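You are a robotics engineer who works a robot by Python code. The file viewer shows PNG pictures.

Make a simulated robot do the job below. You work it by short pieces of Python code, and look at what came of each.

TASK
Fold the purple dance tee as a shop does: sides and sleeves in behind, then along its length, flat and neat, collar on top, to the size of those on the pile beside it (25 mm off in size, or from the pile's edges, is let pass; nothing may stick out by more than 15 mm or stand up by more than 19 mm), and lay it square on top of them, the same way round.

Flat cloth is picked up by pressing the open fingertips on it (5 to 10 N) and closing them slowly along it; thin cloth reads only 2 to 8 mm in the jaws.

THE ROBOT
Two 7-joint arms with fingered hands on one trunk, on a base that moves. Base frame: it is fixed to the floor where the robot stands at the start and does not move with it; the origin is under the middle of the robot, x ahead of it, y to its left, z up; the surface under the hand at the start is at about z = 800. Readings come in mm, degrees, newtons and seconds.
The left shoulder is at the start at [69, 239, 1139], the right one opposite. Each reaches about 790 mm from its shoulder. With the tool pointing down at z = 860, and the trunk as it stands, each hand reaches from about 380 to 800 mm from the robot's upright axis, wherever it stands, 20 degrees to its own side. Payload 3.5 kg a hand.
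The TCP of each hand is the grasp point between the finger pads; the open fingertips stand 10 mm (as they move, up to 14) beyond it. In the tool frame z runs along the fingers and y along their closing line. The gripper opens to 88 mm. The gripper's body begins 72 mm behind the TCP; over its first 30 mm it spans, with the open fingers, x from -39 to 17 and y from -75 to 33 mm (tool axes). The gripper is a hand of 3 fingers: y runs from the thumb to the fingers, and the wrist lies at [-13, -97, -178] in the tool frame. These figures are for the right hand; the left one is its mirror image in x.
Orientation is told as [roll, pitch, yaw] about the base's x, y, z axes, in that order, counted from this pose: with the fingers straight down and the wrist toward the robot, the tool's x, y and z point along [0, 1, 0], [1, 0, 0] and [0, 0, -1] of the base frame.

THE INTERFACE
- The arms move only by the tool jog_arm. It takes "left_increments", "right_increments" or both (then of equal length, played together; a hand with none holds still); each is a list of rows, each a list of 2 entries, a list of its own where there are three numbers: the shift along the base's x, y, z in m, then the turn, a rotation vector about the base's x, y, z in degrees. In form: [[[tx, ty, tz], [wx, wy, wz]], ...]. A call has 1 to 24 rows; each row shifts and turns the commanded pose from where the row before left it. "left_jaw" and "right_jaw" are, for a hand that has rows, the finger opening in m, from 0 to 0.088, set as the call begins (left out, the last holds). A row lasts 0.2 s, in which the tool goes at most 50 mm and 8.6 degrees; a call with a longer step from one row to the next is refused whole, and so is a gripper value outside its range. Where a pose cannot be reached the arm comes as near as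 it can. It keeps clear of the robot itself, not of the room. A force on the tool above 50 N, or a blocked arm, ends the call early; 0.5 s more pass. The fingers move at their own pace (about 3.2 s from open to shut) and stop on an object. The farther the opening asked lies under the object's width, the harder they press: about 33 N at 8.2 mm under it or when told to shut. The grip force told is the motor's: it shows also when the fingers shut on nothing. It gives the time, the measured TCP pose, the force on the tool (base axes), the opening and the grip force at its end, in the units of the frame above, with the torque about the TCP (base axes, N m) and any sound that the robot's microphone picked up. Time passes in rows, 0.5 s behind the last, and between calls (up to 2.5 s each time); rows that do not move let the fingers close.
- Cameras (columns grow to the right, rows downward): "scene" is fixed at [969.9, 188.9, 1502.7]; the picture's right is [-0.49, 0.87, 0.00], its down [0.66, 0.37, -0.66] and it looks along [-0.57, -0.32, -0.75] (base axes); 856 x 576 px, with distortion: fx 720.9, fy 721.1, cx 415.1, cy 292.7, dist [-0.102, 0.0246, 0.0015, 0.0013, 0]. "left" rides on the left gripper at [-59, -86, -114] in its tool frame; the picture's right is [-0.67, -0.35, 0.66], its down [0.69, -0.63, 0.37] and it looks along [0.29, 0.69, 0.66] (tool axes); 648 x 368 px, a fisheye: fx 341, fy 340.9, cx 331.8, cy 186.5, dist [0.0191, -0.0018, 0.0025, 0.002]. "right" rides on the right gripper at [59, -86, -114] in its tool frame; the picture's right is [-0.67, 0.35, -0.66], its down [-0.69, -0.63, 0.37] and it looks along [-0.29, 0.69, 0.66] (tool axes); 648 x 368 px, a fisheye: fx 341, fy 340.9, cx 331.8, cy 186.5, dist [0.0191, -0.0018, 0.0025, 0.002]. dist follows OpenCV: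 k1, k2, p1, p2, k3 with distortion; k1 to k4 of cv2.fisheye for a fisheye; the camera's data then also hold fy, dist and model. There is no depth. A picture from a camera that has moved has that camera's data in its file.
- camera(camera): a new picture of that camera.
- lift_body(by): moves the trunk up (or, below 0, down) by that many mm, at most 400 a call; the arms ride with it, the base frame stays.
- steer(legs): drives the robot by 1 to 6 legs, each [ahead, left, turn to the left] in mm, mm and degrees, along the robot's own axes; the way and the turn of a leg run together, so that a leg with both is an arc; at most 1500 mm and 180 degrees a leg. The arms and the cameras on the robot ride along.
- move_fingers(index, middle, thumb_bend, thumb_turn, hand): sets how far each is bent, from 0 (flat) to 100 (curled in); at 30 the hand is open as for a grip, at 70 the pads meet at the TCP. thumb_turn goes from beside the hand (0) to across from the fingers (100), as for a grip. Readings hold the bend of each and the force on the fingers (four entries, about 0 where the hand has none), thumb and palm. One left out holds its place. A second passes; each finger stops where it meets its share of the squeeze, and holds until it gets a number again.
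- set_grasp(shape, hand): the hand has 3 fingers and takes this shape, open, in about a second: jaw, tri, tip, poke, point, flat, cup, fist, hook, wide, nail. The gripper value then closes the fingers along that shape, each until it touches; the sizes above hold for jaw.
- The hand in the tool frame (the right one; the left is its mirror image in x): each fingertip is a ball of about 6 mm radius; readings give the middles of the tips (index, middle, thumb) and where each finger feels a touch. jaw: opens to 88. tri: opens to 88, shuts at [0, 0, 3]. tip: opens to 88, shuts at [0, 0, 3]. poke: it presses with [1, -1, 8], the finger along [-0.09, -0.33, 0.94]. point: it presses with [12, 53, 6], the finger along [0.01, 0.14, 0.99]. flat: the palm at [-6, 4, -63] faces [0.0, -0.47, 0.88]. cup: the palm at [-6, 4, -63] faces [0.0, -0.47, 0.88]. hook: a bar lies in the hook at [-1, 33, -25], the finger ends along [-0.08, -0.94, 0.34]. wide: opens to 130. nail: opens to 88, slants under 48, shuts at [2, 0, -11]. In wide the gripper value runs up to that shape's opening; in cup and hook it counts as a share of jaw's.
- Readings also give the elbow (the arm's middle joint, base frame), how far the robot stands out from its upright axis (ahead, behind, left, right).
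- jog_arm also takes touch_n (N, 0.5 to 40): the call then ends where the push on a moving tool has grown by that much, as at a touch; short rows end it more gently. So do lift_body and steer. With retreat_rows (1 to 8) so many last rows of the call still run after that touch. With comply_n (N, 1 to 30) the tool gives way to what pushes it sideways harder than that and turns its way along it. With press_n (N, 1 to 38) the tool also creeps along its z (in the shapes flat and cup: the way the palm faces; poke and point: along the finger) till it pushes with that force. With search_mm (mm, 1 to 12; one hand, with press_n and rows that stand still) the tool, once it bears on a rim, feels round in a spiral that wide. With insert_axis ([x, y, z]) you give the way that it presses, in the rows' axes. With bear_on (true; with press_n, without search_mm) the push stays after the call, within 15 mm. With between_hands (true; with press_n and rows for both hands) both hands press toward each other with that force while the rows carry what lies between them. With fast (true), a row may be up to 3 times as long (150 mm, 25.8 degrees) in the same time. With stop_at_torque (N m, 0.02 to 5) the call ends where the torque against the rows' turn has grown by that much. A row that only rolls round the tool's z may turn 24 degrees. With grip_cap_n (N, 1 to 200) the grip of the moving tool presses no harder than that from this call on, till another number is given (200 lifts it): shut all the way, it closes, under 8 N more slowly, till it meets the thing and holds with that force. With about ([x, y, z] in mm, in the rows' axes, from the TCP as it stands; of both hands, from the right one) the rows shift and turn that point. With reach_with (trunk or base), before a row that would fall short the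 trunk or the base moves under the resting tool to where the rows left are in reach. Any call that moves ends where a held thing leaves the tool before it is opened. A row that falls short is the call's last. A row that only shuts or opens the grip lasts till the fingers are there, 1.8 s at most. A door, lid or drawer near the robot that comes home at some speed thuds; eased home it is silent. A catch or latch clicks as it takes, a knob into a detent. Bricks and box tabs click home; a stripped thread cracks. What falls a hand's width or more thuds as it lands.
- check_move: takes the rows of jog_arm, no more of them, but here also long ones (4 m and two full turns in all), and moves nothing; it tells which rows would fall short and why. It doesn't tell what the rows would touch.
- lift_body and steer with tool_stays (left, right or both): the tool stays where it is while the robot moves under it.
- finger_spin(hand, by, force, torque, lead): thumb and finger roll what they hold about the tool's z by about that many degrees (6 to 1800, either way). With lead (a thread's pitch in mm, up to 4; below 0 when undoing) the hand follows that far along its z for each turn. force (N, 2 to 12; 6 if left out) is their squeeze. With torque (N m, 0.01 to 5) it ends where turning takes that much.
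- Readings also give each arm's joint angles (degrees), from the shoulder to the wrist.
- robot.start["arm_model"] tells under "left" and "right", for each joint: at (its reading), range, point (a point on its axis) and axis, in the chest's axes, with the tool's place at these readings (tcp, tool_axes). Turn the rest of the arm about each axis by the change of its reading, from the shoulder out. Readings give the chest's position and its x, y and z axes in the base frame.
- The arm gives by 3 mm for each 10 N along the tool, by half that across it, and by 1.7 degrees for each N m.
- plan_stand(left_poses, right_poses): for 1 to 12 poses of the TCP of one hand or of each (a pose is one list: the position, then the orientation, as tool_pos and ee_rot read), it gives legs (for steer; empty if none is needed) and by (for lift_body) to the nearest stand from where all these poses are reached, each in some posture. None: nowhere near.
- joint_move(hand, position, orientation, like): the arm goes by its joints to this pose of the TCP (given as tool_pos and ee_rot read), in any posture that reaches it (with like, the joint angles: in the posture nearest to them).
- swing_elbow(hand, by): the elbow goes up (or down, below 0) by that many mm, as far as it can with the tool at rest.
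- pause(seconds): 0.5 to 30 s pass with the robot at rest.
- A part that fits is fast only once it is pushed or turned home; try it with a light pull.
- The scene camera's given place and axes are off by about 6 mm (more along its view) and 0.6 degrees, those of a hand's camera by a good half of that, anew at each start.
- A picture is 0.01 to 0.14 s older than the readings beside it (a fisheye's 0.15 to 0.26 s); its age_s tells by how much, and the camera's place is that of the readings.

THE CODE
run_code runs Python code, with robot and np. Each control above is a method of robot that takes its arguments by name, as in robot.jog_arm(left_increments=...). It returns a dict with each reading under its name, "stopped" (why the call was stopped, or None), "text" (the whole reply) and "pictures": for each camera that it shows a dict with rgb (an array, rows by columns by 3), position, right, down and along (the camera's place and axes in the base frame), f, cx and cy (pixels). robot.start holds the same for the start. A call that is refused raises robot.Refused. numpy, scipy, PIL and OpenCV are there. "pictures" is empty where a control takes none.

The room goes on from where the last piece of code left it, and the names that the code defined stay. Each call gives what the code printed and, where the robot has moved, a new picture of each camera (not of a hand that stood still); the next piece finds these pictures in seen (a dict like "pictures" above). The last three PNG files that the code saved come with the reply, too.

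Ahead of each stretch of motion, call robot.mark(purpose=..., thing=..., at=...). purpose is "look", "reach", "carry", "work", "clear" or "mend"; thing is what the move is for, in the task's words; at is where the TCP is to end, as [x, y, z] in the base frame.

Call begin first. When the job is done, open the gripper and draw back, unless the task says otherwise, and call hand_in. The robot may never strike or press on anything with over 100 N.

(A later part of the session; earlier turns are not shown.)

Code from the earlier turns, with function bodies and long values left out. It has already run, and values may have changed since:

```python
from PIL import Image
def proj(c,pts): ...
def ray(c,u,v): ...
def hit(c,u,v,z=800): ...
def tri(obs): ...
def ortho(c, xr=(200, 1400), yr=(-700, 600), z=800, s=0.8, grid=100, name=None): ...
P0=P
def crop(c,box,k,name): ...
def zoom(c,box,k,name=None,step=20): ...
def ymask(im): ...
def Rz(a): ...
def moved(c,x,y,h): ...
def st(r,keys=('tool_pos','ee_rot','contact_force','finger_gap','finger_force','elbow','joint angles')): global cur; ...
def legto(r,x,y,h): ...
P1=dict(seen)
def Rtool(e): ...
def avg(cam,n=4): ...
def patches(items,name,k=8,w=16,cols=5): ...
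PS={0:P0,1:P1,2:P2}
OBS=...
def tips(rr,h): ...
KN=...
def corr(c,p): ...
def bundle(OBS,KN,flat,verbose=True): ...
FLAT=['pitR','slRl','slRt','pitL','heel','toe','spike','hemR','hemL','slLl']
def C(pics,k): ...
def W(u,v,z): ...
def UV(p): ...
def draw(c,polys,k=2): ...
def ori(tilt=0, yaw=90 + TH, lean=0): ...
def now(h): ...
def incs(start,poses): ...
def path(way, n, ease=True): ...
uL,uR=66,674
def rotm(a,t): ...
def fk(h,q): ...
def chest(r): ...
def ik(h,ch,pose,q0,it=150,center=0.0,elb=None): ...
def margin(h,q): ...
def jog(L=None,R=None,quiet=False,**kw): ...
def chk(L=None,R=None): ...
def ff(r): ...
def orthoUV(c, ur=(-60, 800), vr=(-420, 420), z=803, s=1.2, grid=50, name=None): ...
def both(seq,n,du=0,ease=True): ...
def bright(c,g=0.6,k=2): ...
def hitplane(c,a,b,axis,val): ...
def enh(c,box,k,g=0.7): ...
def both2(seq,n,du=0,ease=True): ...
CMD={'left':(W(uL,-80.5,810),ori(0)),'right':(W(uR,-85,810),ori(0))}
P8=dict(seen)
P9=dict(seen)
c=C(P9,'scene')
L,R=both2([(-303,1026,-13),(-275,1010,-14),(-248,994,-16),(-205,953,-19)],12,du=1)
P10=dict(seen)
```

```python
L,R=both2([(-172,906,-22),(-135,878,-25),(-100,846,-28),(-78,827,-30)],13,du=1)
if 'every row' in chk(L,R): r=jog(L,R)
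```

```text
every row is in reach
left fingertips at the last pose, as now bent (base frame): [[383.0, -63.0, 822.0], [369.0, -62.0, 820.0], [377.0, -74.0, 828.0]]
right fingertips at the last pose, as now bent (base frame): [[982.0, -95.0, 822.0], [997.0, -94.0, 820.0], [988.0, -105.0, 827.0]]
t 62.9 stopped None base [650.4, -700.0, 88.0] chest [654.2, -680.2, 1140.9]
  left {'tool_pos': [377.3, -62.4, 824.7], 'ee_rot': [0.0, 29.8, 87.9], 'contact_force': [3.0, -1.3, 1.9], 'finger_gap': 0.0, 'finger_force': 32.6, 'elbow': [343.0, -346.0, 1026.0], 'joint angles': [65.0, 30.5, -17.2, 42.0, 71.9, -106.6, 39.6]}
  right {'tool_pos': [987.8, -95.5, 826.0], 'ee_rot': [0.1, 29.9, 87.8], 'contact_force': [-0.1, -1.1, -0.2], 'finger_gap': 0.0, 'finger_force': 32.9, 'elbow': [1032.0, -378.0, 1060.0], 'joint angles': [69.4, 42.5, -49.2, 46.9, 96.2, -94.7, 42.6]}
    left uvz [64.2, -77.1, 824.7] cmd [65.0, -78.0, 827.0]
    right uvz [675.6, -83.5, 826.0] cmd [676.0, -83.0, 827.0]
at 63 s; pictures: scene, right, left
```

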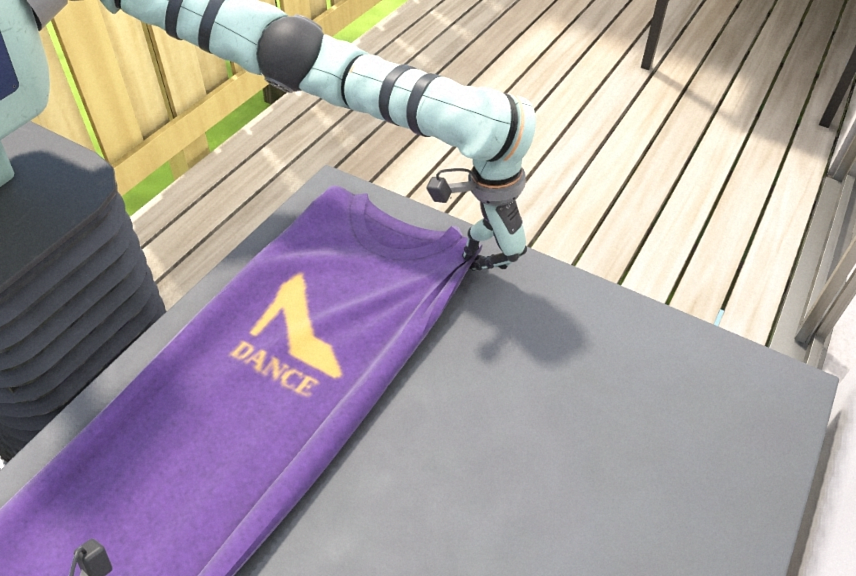

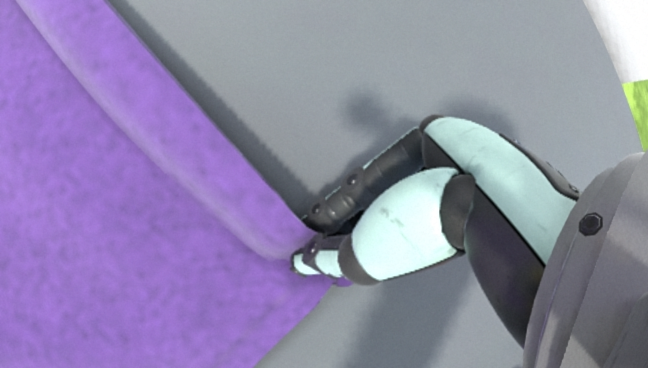

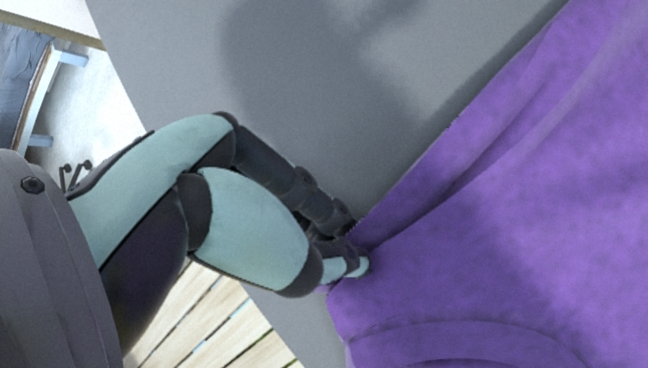

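```python
P11=dict(seen)
_=orthoUV(C(P11,'scene'),ur=(-60,700),vr=(-400,20),z=808,s=1.7,name='a.png')
Image.fromarray(enh(P11['scene'],(100,160,520,480),3,0.9)).save('b.png')
a=orthoUV(C(P11,'right'),ur=(350,760),vr=(-330,20),z=808,s=1.7);b=orthoUV(C(P11,'left'),ur=(-40,370),vr=(-330,20),z=808,s=1.7); Image.fromarray(np.hstack([b,a])).save('c.png')
```

```text
at 63 s; pictures: a.png, b.png, c.png
```

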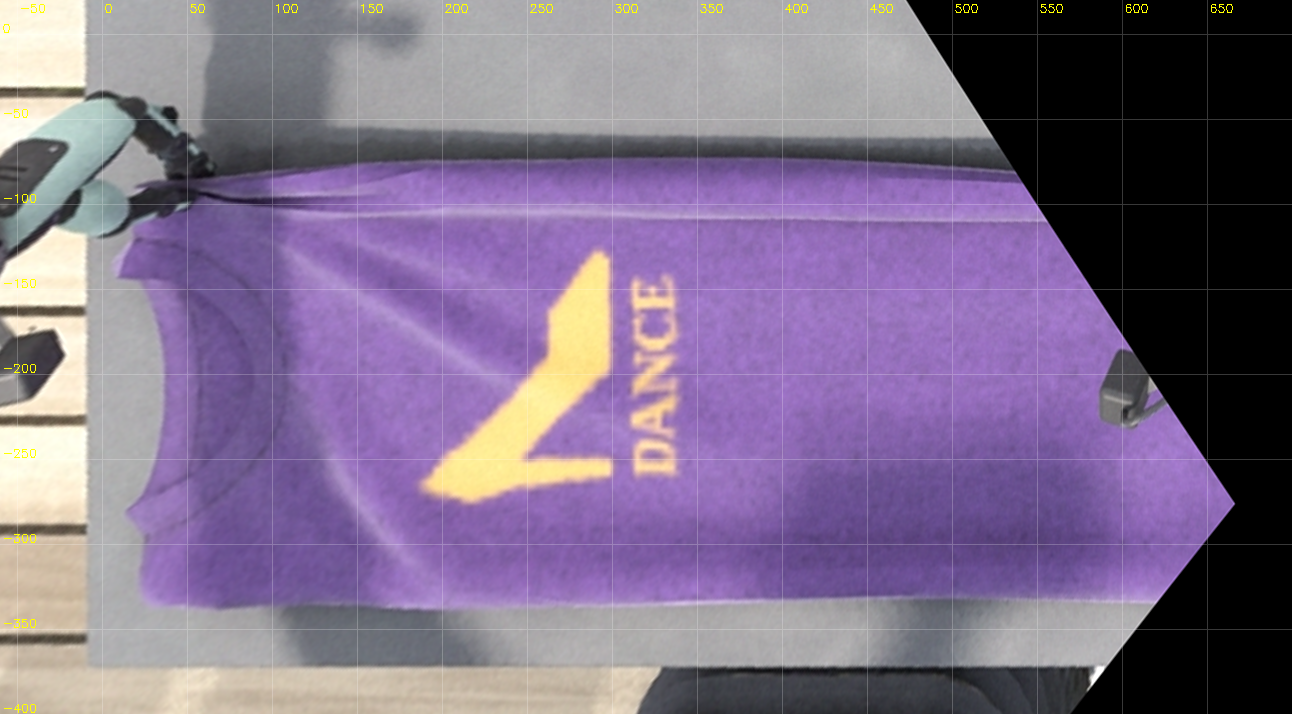

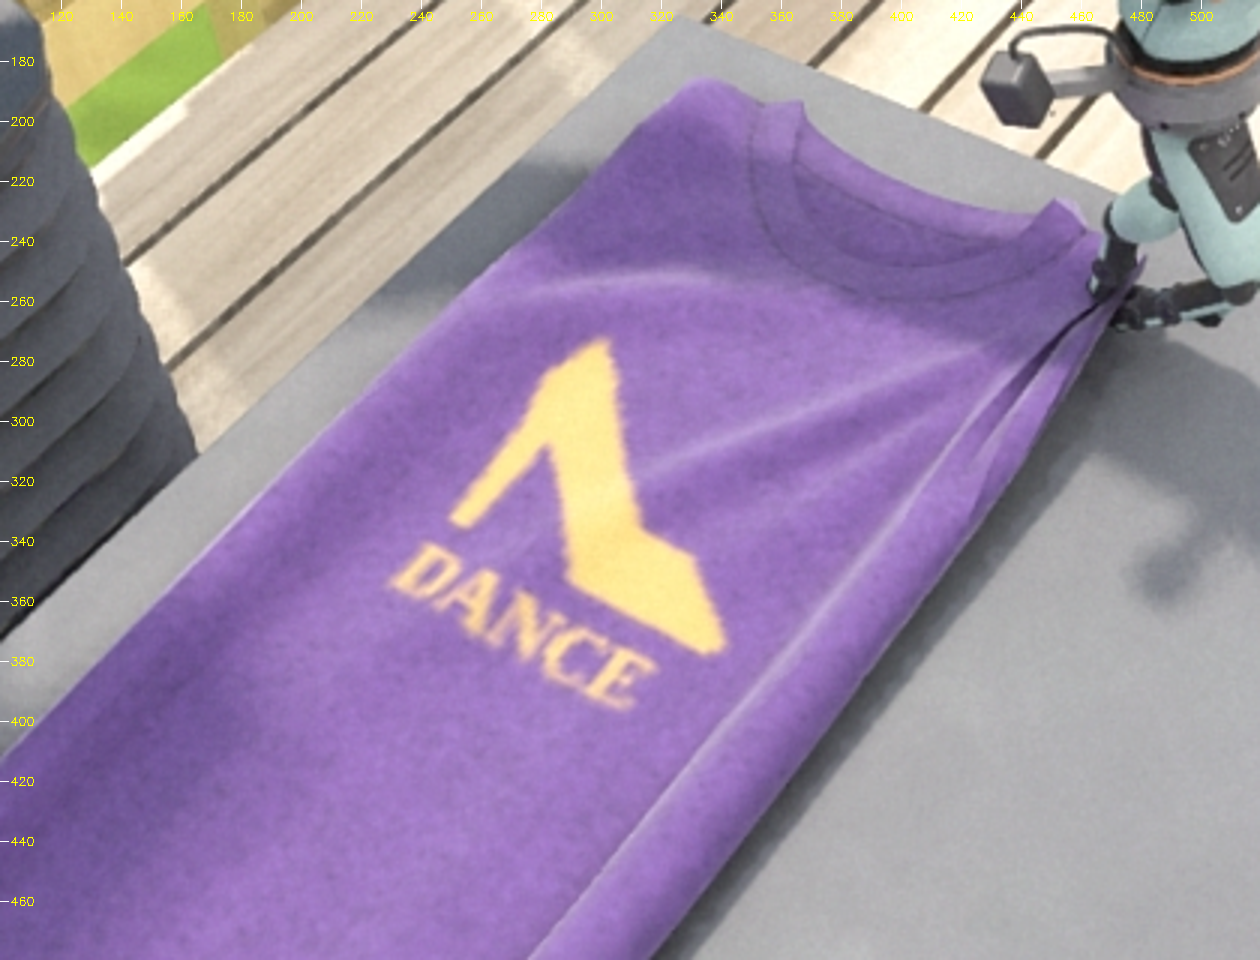

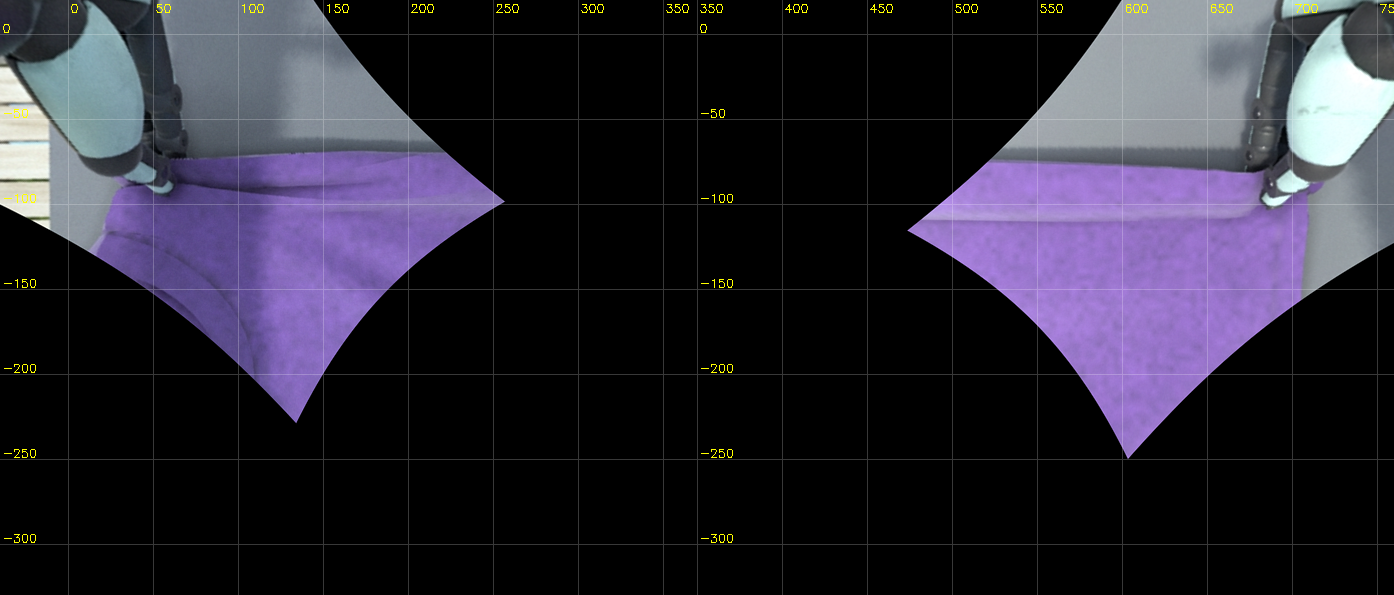

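```python
L=path([CMD['left'],(W(63,-62,825),ori(-32))],4); R=path([CMD['right'],(W(676,-66,825),ori(-32))],4)
if 'every row' in chk(L,R): r=jog(L,R)
```

```text
every row is in reach
left fingertips at the last pose, as now bent (base frame): [[381.0, -47.0, 820.0], [367.0, -46.0, 818.0], [376.0, -57.0, 826.0]]
right fingertips at the last pose, as now bent (base frame): [[982.0, -78.0, 820.0], [997.0, -78.0, 819.0], [989.0, -89.0, 826.0]]
t 65.2 stopped None base [650.4, -700.0, 88.0] chest [654.4, -680.1, 1141.2]
  left {'tool_pos': [375.7, -48.3, 822.9], 'ee_rot': [0.2, 32.0, 87.7], 'contact_force': [1.1, -0.3, 0.7], 'finger_gap': 0.0, 'finger_force': 33.1, 'elbow': [401.0, -314.0, 1097.0], 'joint angles': [81.7, 24.8, -22.5, 5.8, 68.2, -89.5, 20.2]}
  right {'tool_pos': [988.0, -78.6, 823.3], 'ee_rot': [-0.2, 31.6, 87.6], 'contact_force': [-0.1, -0.4, -1.0], 'finger_gap': 0.0, 'finger_force': 32.7, 'elbow': [986.0, -354.0, 1072.0], 'joint angles': [75.4, 34.6, -49.2, 27.7, 95.1, -93.0, 32.8]}
    left uvz [62.0, -63.1, 822.9] cmd [63.0, -62.0, 825.0]
    right uvz [675.0, -66.6, 823.3] cmd [676.0, -66.0, 825.0]
at 65 s; pictures: scene, right, left
```

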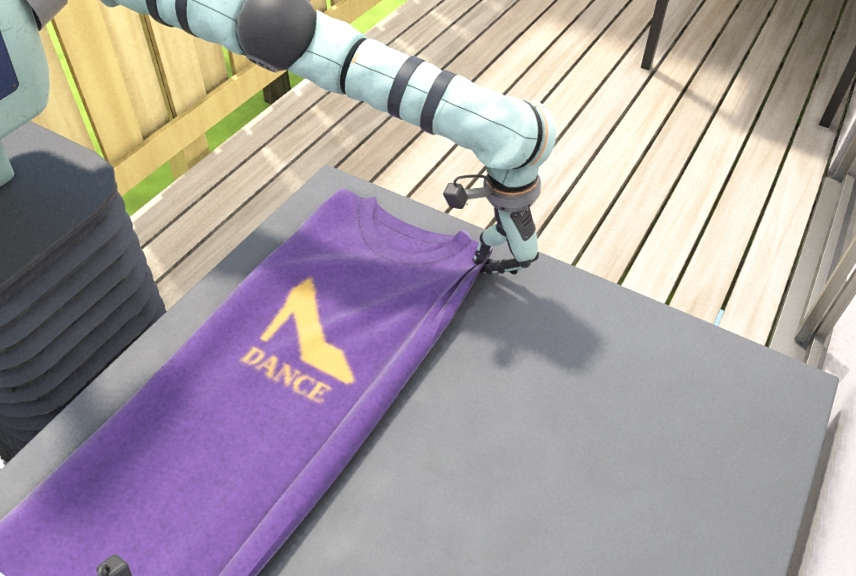

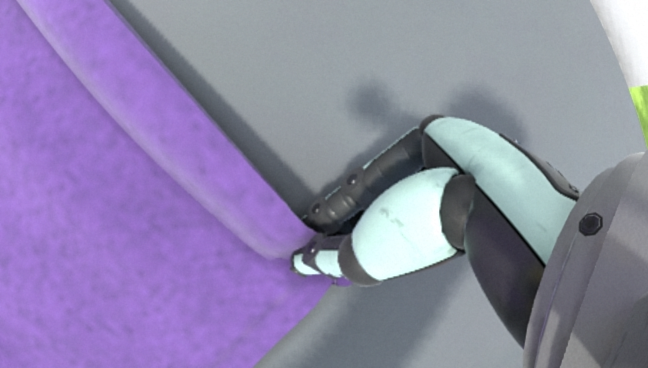

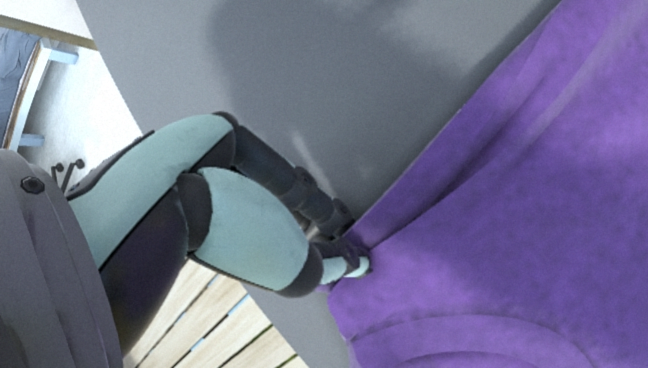

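```python
P12=dict(seen)
_=orthoUV(C(P12,'scene'),ur=(-60,700),vr=(-400,20),z=808,s=1.7,name='a.png')
Image.fromarray(enh(P12['scene'],(100,160,520,480),3,0.9)).save('b.png')
a=orthoUV(C(P12,'right'),ur=(350,760),vr=(-330,20),z=808,s=1.7);b=orthoUV(C(P12,'left'),ur=(-40,370),vr=(-330,20),z=808,s=1.7); Image.fromarray(np.hstack([b,a])).save('c.png')
```

```text
at 65 s; pictures: a.png, b.png, c.png
```

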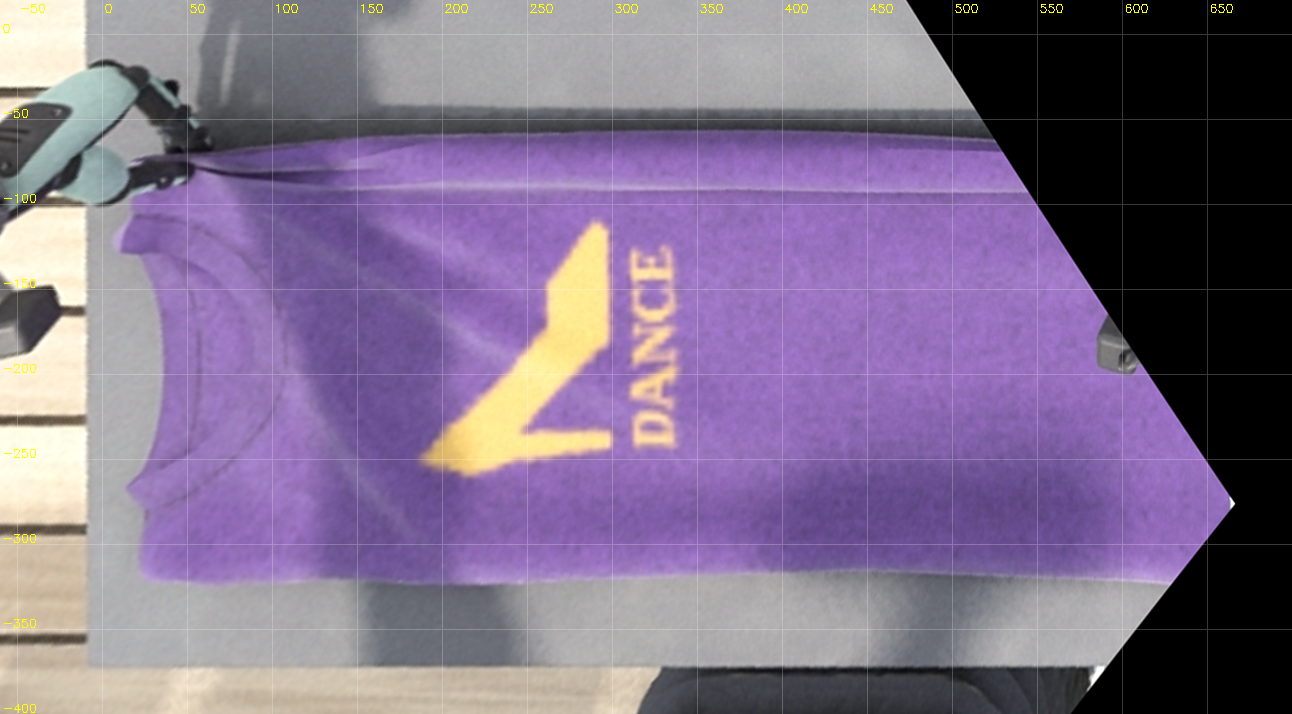

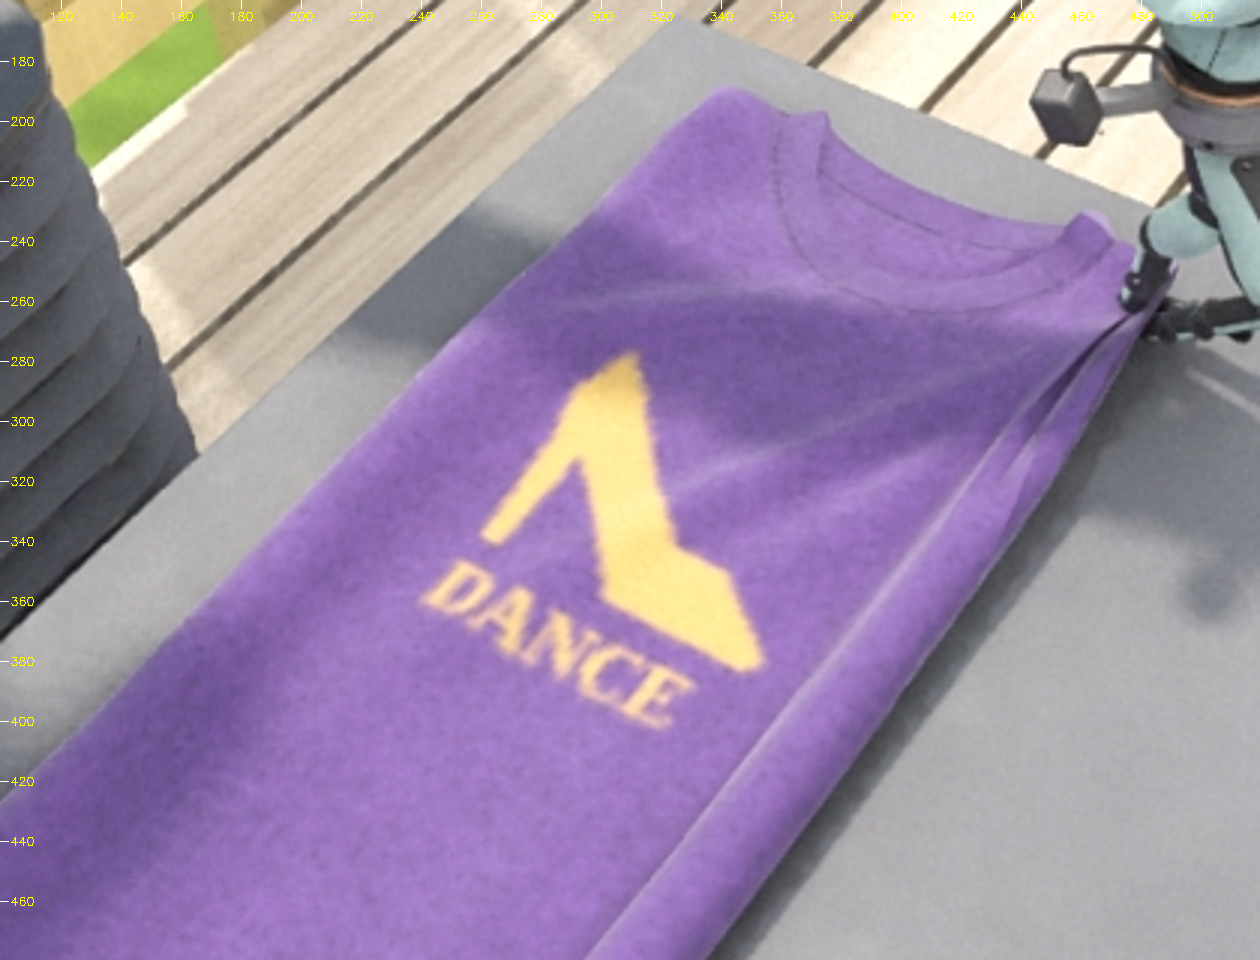

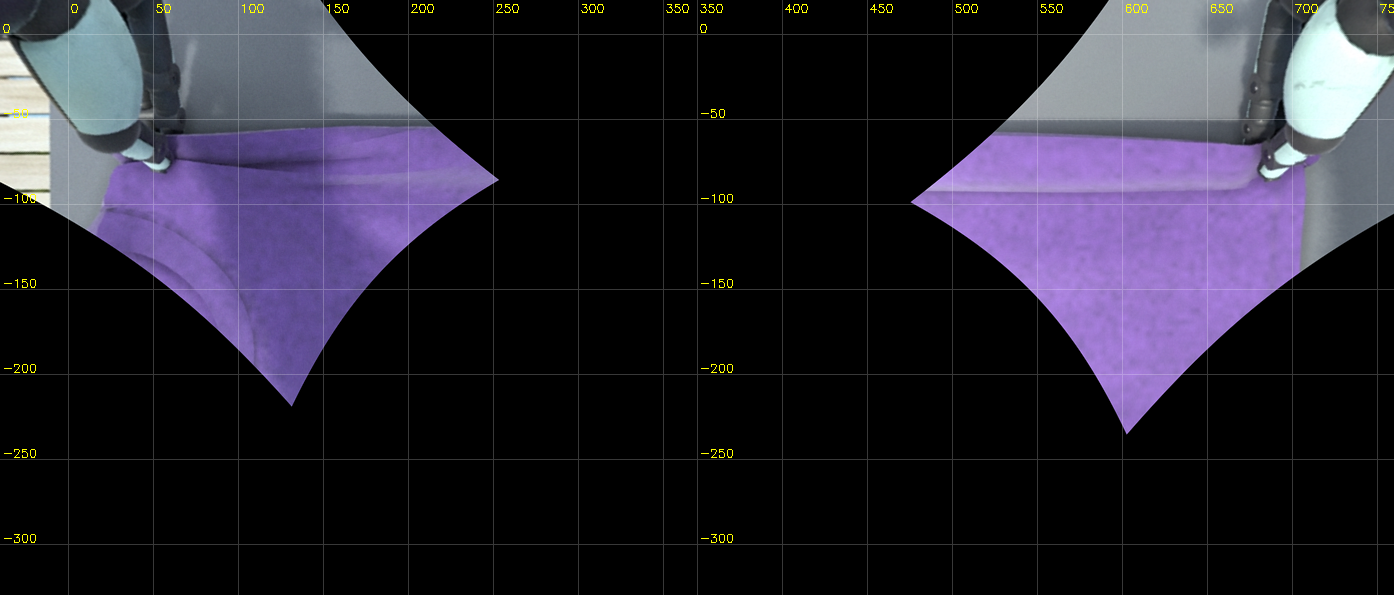

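```python
robot.mark(purpose='clear',thing='purple dance tee, far fold',at=W(63,-45,900).tolist())
L=[CMD['left']]+path([CMD['left'],(W(62,-50,838),ori(-25)),(W(64,-42,865),ori(-17)),(W(72,-50,905),ori(-8))],6)
R=[CMD['right']]+path([CMD['right'],(W(677,-54,838),ori(-25)),(W(675,-46,865),ori(-17)),(W(668,-54,905),ori(-8))],6)
if 'every row' in chk(L,R): r=jog(L,R,left_jaw=0.024,right_jaw=0.024)
```

```text
every row is in reach
left fingertips at the last pose, as now bent (base frame): [[391.0, -36.0, 901.0], [377.0, -35.0, 899.0], [385.0, -48.0, 902.0]]
right fingertips at the last pose, as now bent (base frame): [[975.0, -64.0, 901.0], [990.0, -64.0, 899.0], [981.0, -77.0, 901.0]]
t 68.5 stopped None base [650.4, -700.0, 87.9] chest [654.3, -680.2, 1141.2]
  left {'tool_pos': [385.6, -37.3, 903.0], 'ee_rot': [0.1, 7.9, 87.7], 'contact_force': [-0.9, -0.1, -0.9], 'finger_gap': 24.8, 'finger_force': 0.1, 'elbow': [299.0, -374.0, 1005.0], 'joint angles': [56.6, 36.8, -13.9, 71.7, 67.5, -101.5, 47.3]}
  right {'tool_pos': [981.1, -66.2, 904.0], 'ee_rot': [0.0, 8.0, 87.7], 'contact_force': [0.1, -1.2, 0.0], 'finger_gap': 24.5, 'finger_force': 0.0, 'elbow': [1087.0, -410.0, 1079.0], 'joint angles': [66.1, 54.8, -46.4, 73.6, 83.9, -81.8, 52.9]}
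    left uvz [71.4, -51.6, 903.0] cmd [72.0, -50.0, 905.0]
    right uvz [667.6, -54.5, 904.0] cmd [668.0, -54.0, 905.0]
at 69 s; pictures: scene, right, left
```

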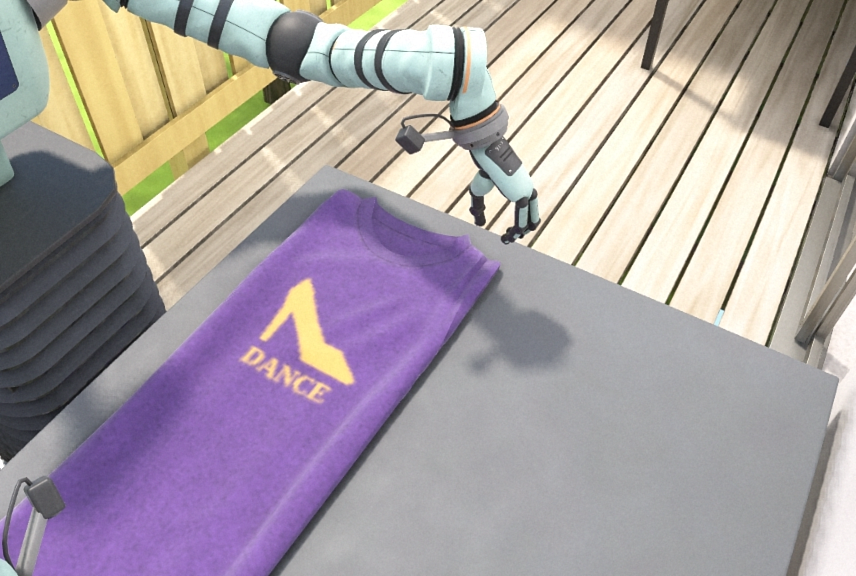

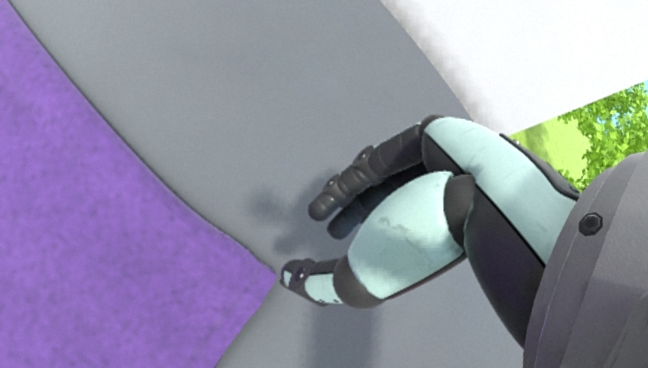

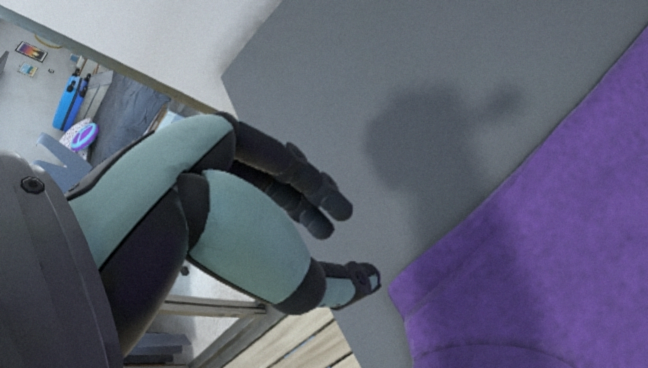

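```python
P13=dict(seen); R13=cur
P13['scene']=avg('scene',5)
_=orthoUV(C(P13,'scene'),ur=(-60,700),vr=(-400,20),z=808,s=1.7,name='a.png')
Image.fromarray(enh(P13['scene'],(100,160,520,480),3,0.9)).save('b.png')
a=orthoUV(C(P13,'right'),ur=(350,760),vr=(-330,20),z=810,s=1.7);b=orthoUV(C(P13,'left'),ur=(-40,370),vr=(-330,20),z=810,s=1.7); Image.fromarray(np.hstack([b,a])).save('c.png')
```

```text
at 69 s; pictures: a.png, b.png, c.png
```

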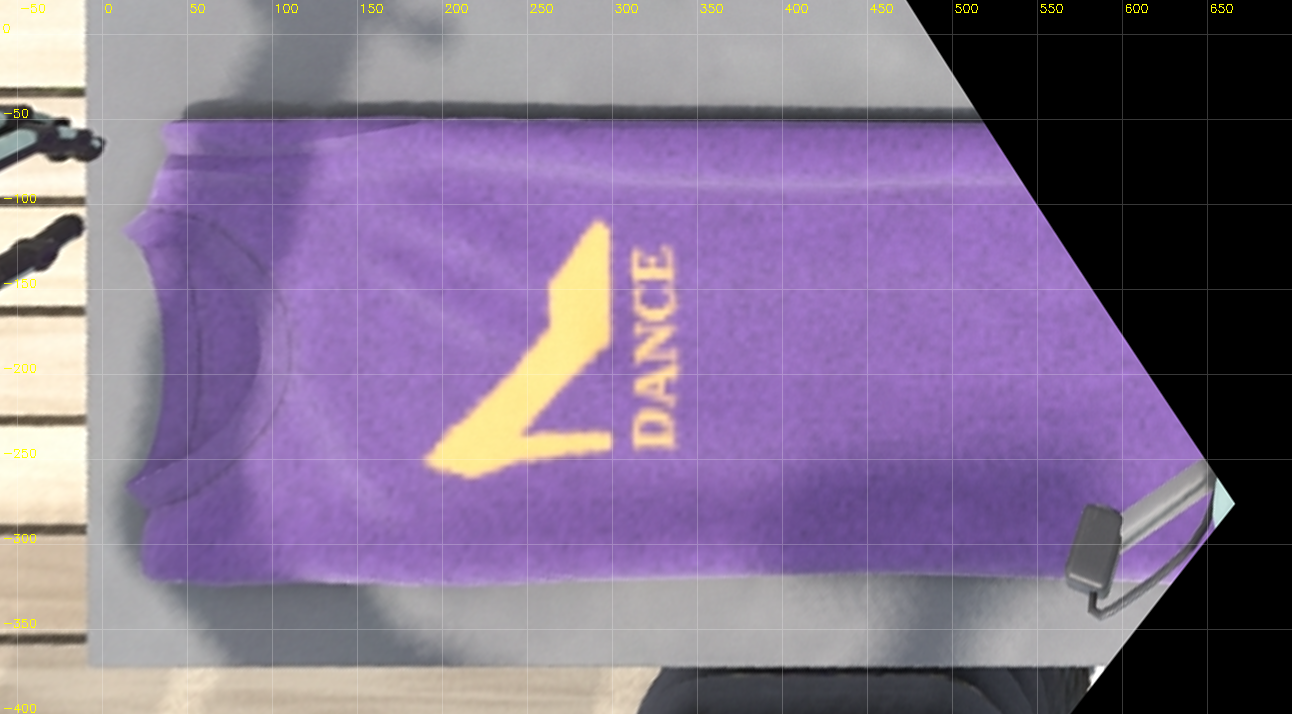

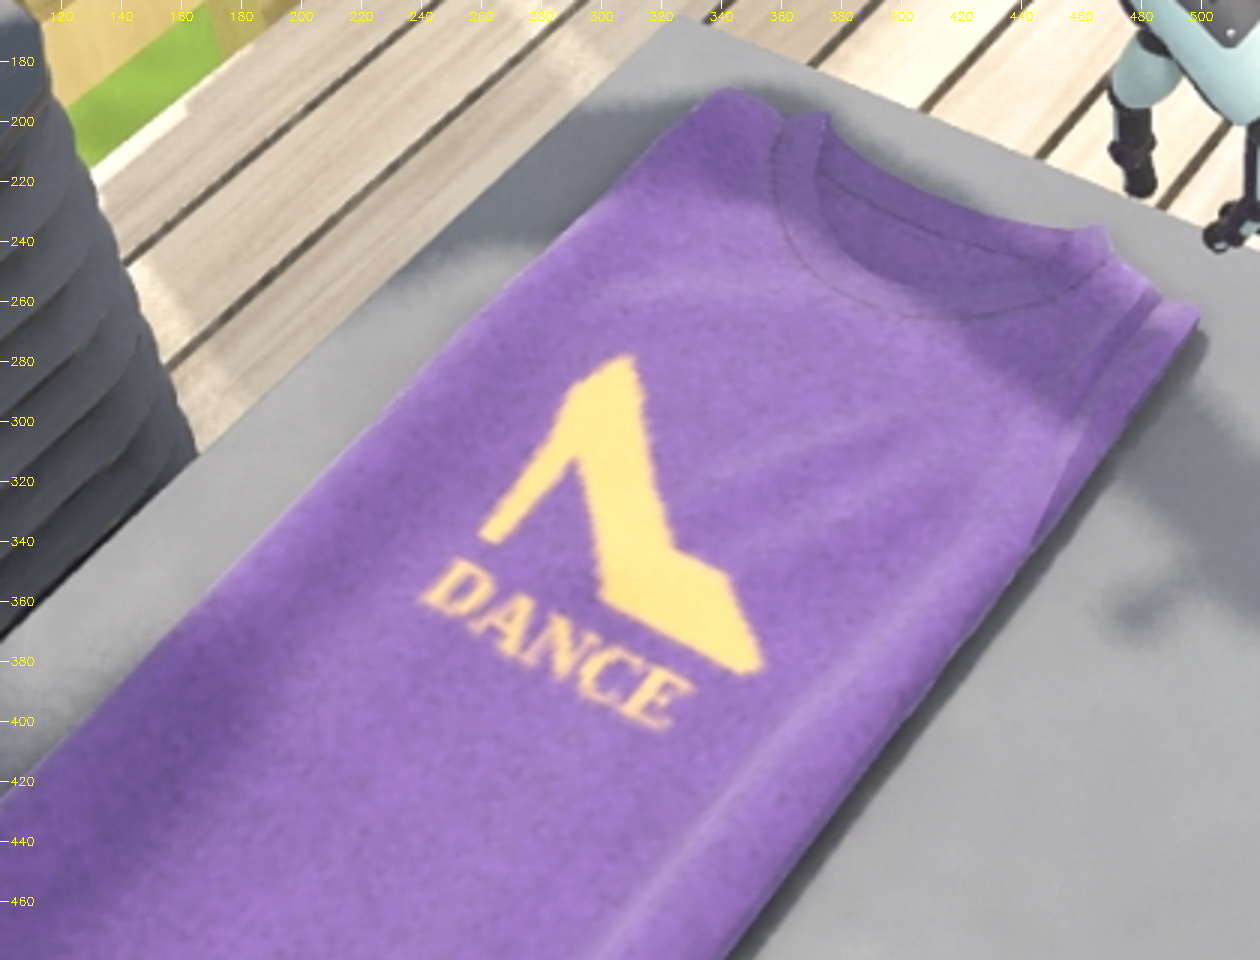

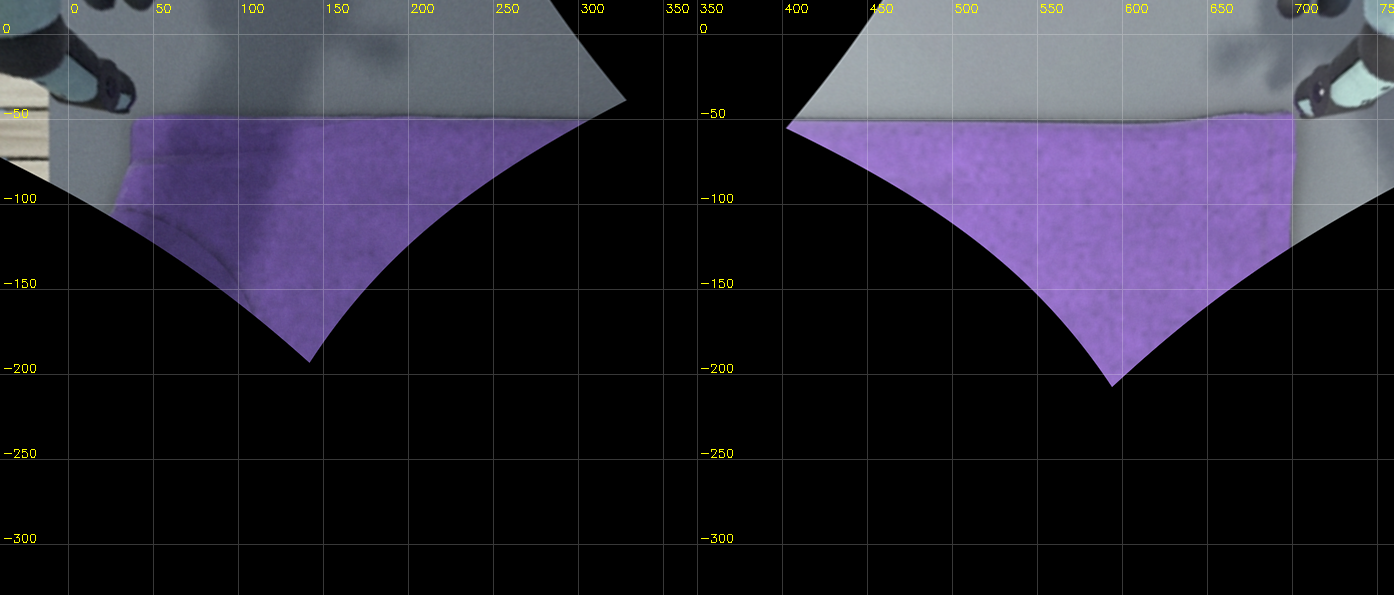

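```python
a=zoom(P8['right'],(0,180,130,368),4); b=zoom(P9['right'],(0,180,130,368),4); c_=zoom(P10['right'],(0,180,130,368),4)
Image.fromarray(np.hstack([a,b,c_])).save('a.png')
a=zoom(P8['right'],(310,250,520,368),6,step=10); b=zoom(P10['right'],(340,250,550,368),6,step=10)
Image.fromarray(np.vstack([a,b])).save('b.png')
ims=[]
for z in (150,250,350):
    ims.append(np.vstack([orthoUV(C(PP,'right'),ur=(350,900),vr=(-700,-350),z=z,s=0.8,grid=100) for PP in (P8,P9,P10)]))
Image.fromarray(np.hstack(ims)).save('c.png')
```

```text
at 69 s; pictures: a.png, b.png, c.png
```

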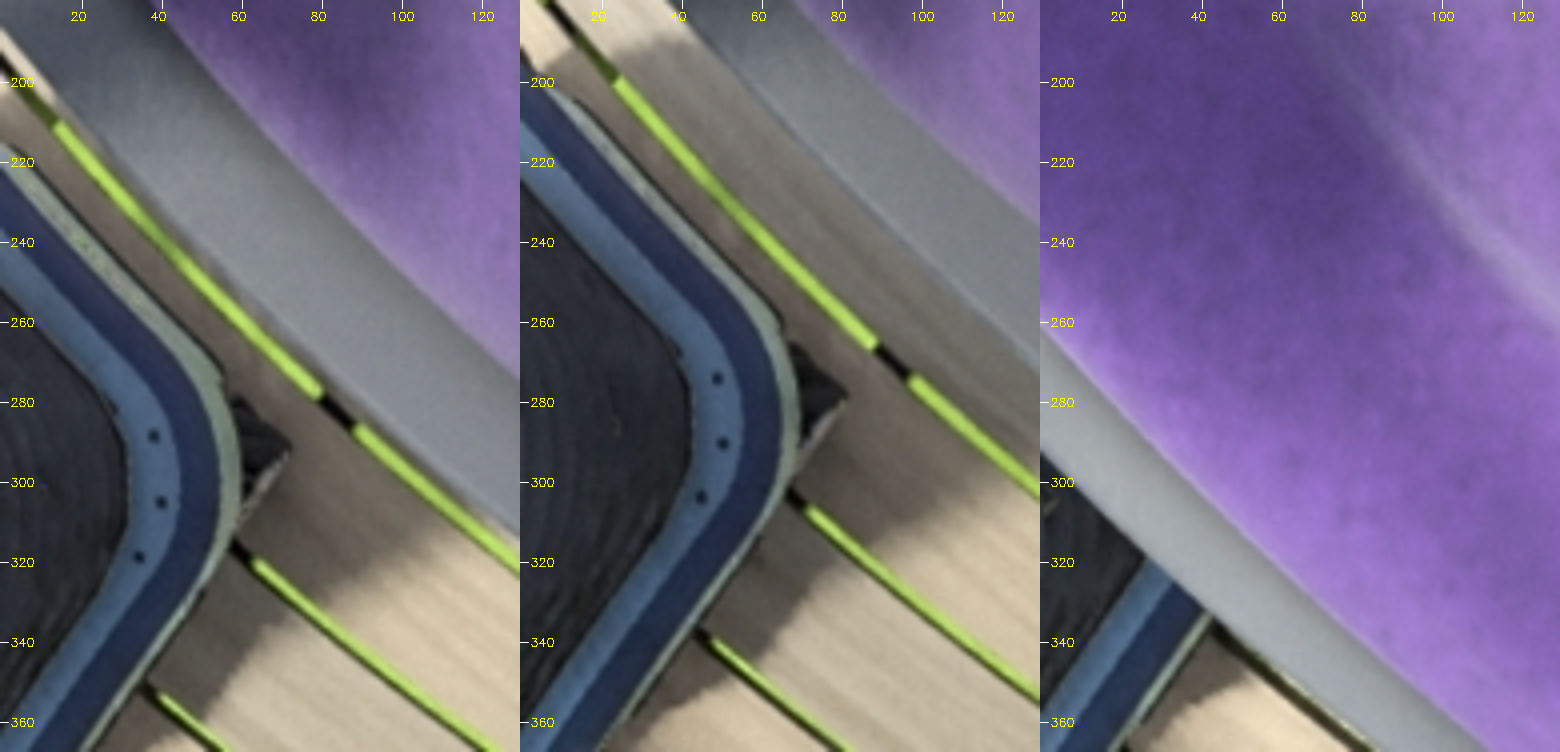

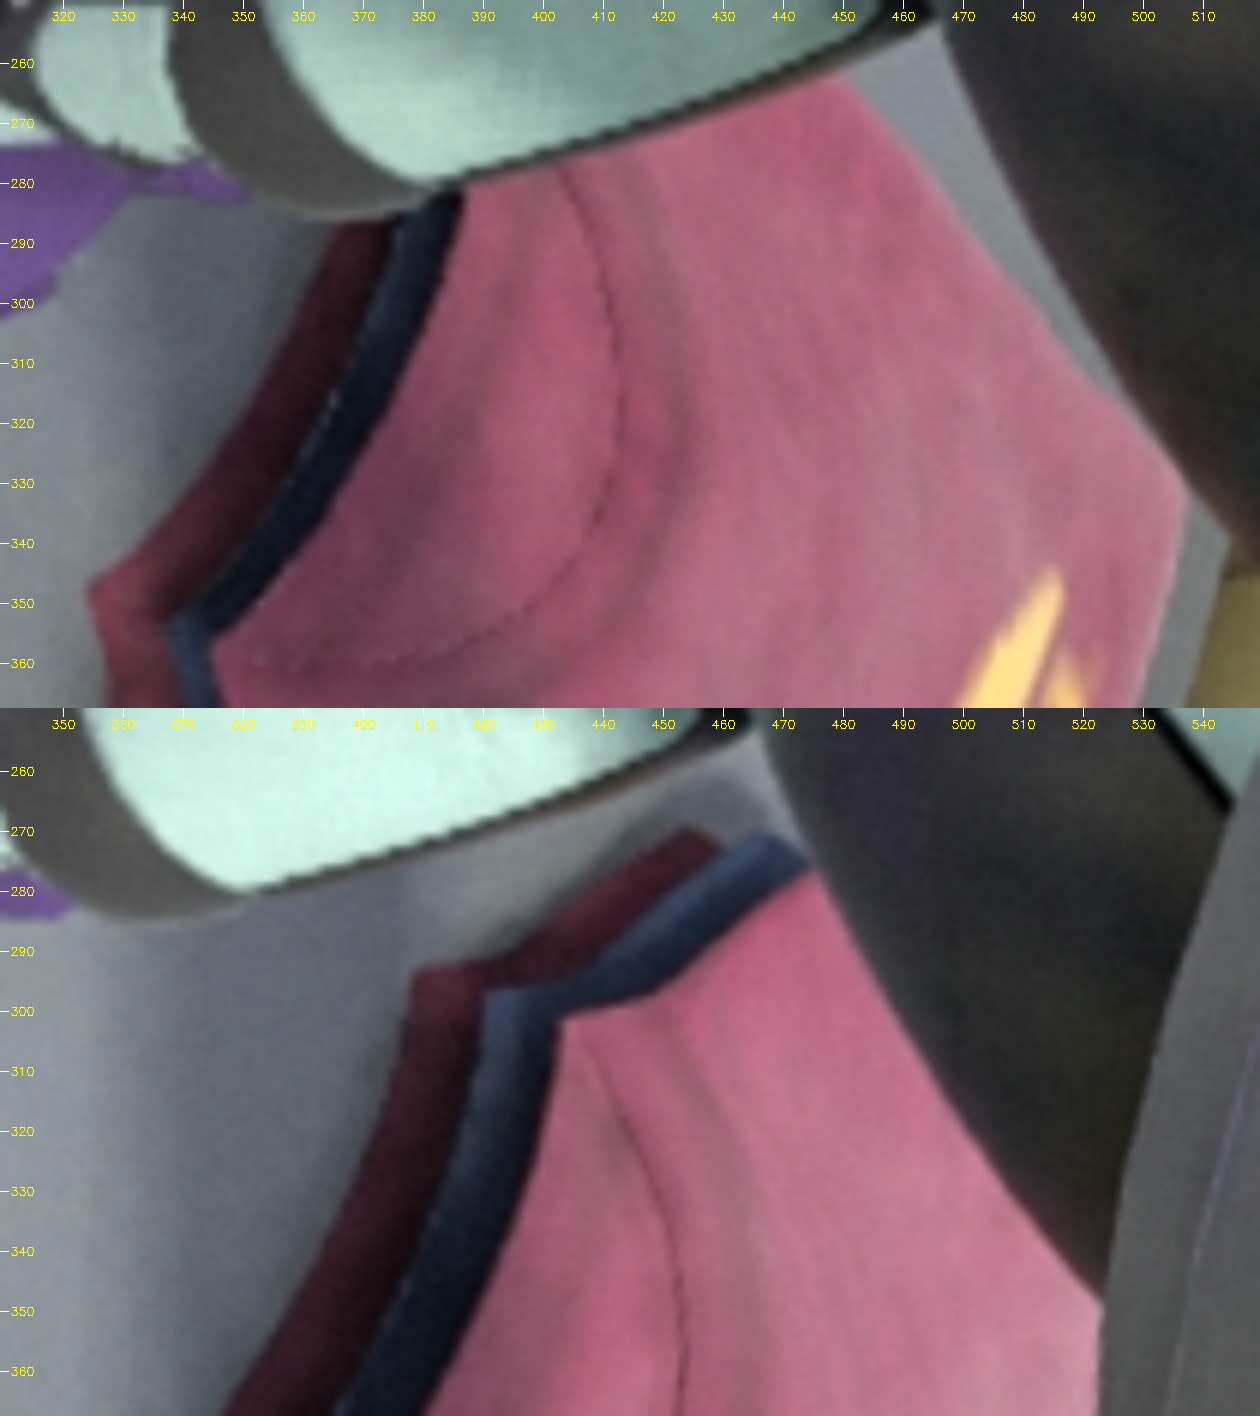

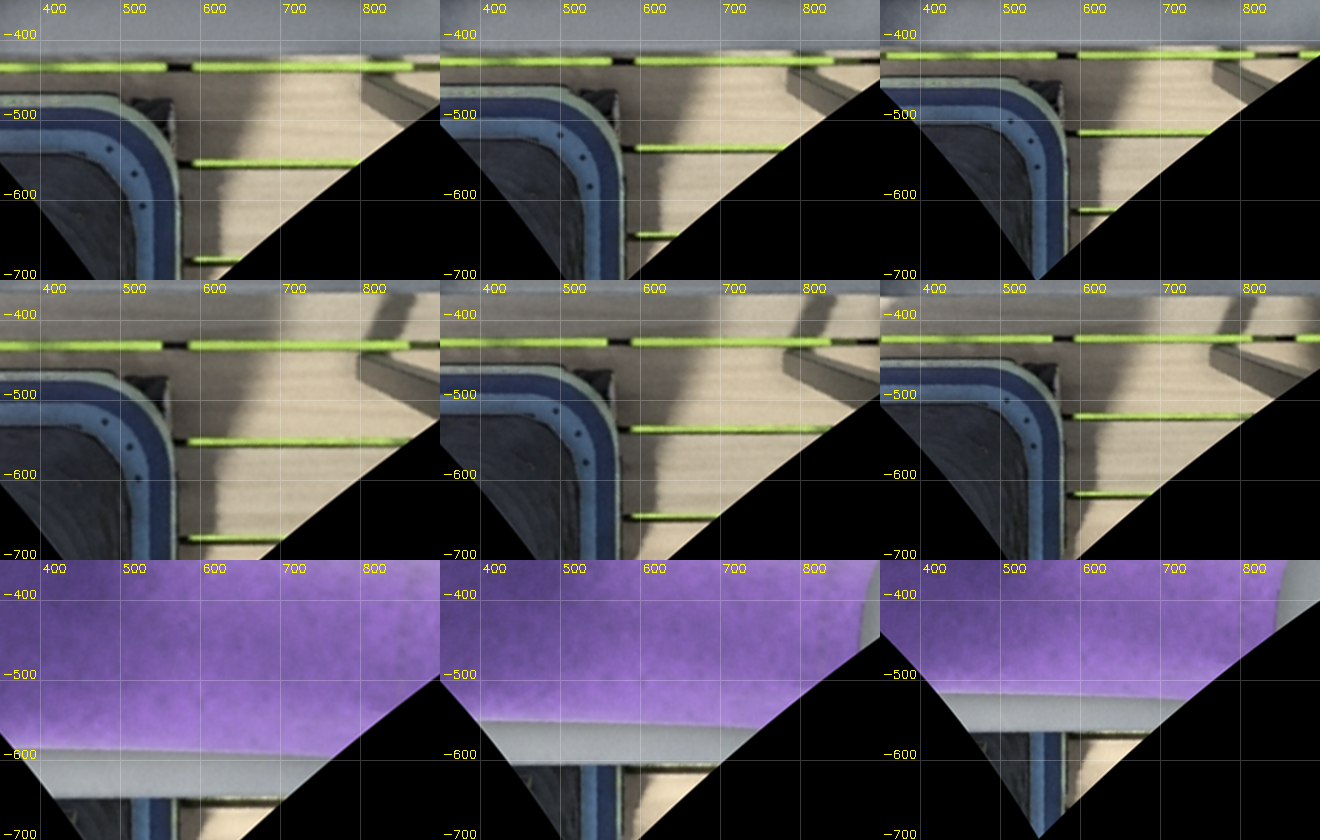

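```python
def rr(x,y,h,z,a,b,rad=45,off=0):
    pts=[]
    for sx,sy,a0 in ((1,1,0),(-1,1,90),(-1,-1,180),(1,-1,270)):
        for t in np.radians(a0+np.linspace(0,90,4)): pts.append([off+sx*(a-rad)+rad*np.cos(t),sy*(b-rad)+rad*np.sin(t),z])
    return np.array(pts)@Rz(h).T+[x,y,0]
ims=[]
for PP,b_,box in ((P0,(0,0,0),(460,0,800,340)),(P1,(-42,-613,-0.6),(160,0,500,340)),(P13,(650,-700,87.7),(0,100,340,440))):
    im=draw(C(PP,'scene'),[(rr(*b_,800,140,140),(0,255,0)),(rr(*b_,930,140,140),(255,0,0))],2)
    ims.append(im[2*box[1]:2*box[3],2*box[0]:2*box[2]])
Image.fromarray(np.hstack(ims[:2])).save('a.png');Image.fromarray(ims[2]).save('b.png')
PS.update({8:P8,10:P10})
OBS2=OBS+[(8,'right','p_colR',344.5,357.5),(8,'right','p_botcolR',324,347),(8,'right','p_farL',508,331),(10,'right','p_colL',433,301)]
CAL2,PT2,_=bundle(OBS2,KN,FLAT)
for n in PT2:
    if n[0]=='p': print(n,UV(PT2[n]))
import shutil; print(shutil.which('gcc'),shutil.which('cc'))
try:
    import numba; print('numba')
except Exception as e: print(e)
```

```text
{'scene': [-0.83, 1.81, 2.88, -0.23, -0.33, 0.18], 'left': [0.38, 3.21, 2.1, -0.16, -0.03, -0.01], 'right': [0.98, 7.06, -1.74, -0.13, 0.44, -0.07]} z 802.9569520009272
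{'heel': [504.8, -55.7, 803.4], 'hemL': [1021.8, 232.8, 803.0], 'hemR': [1010.1, -260.7, 802.5], 'leg': [1124.6, -494.7, -0.0], 'p_botR': [1222.6, -364.4, 805.9], 'p_botcolR': [1177.1, -298.6, 803.4], 'p_colL': [1186.8, -156.3, 839.5], 'p_colR': [1182.5, -304.5, 842.1], 'p_farL': [1538.1, -103.1, 855.5], 'p_farR': [1542.3, -371.9, 852.3], 'p_heel': [1358.2, -299.6, 860.7], 'p_shL': [1223.9, -95.9, 854.4], 'p_shR': [1223.7, -367.5, 850.7], 'pitL': [612.8, 255.1, 800.8], 'pitR': [592.2, -245.6, 802.7], 'slLl': [635.0, 301.7, 804.0], 'slRl': [611.8, -292.5, 802.7], 'slRt': [473.2, -372.5, 802.5], 'spike': [613.0, -50.7, 803.9], 't2': [1099.9, -458.6, 800.5], 'toe': [612.3, 82.2, 803.4]}
[(0, 'right', 'hemR', 1.4, -1.1), (2, 'left', 'pitL', 0.2, -1.9), (1, 'left', 'p_heel', -0.8, 1.3), (1, 'left', 'leg', 3.4, -4.4), (1, 'right', 'leg', -1.3, 0.1), (2, 'right', 'leg', 0.5, -2.3), (0, 'tip', 0.0, 1.7)]
p_botR [ 921.9 -341.9  805.9]
p_botcolR [ 873.6 -278.2  803.4]
p_colL [ 877.1 -135.5  839.5]
p_colR [ 879.2 -283.8  842.1]
p_farL [1225.7  -67.1  855.5]
p_farR [1241.7 -335.5  852.3]
p_heel [1054.6 -271.3  860.7]
p_shL [911.4 -73.6 854.4]
p_shR [ 923.1 -345.   850.7]
pitL [285.7 250.4 800.8]
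pitR [ 286.9 -250.7  802.7]
None None
No module named 'numba'
at 69 s; pictures: a.png, b.png
```

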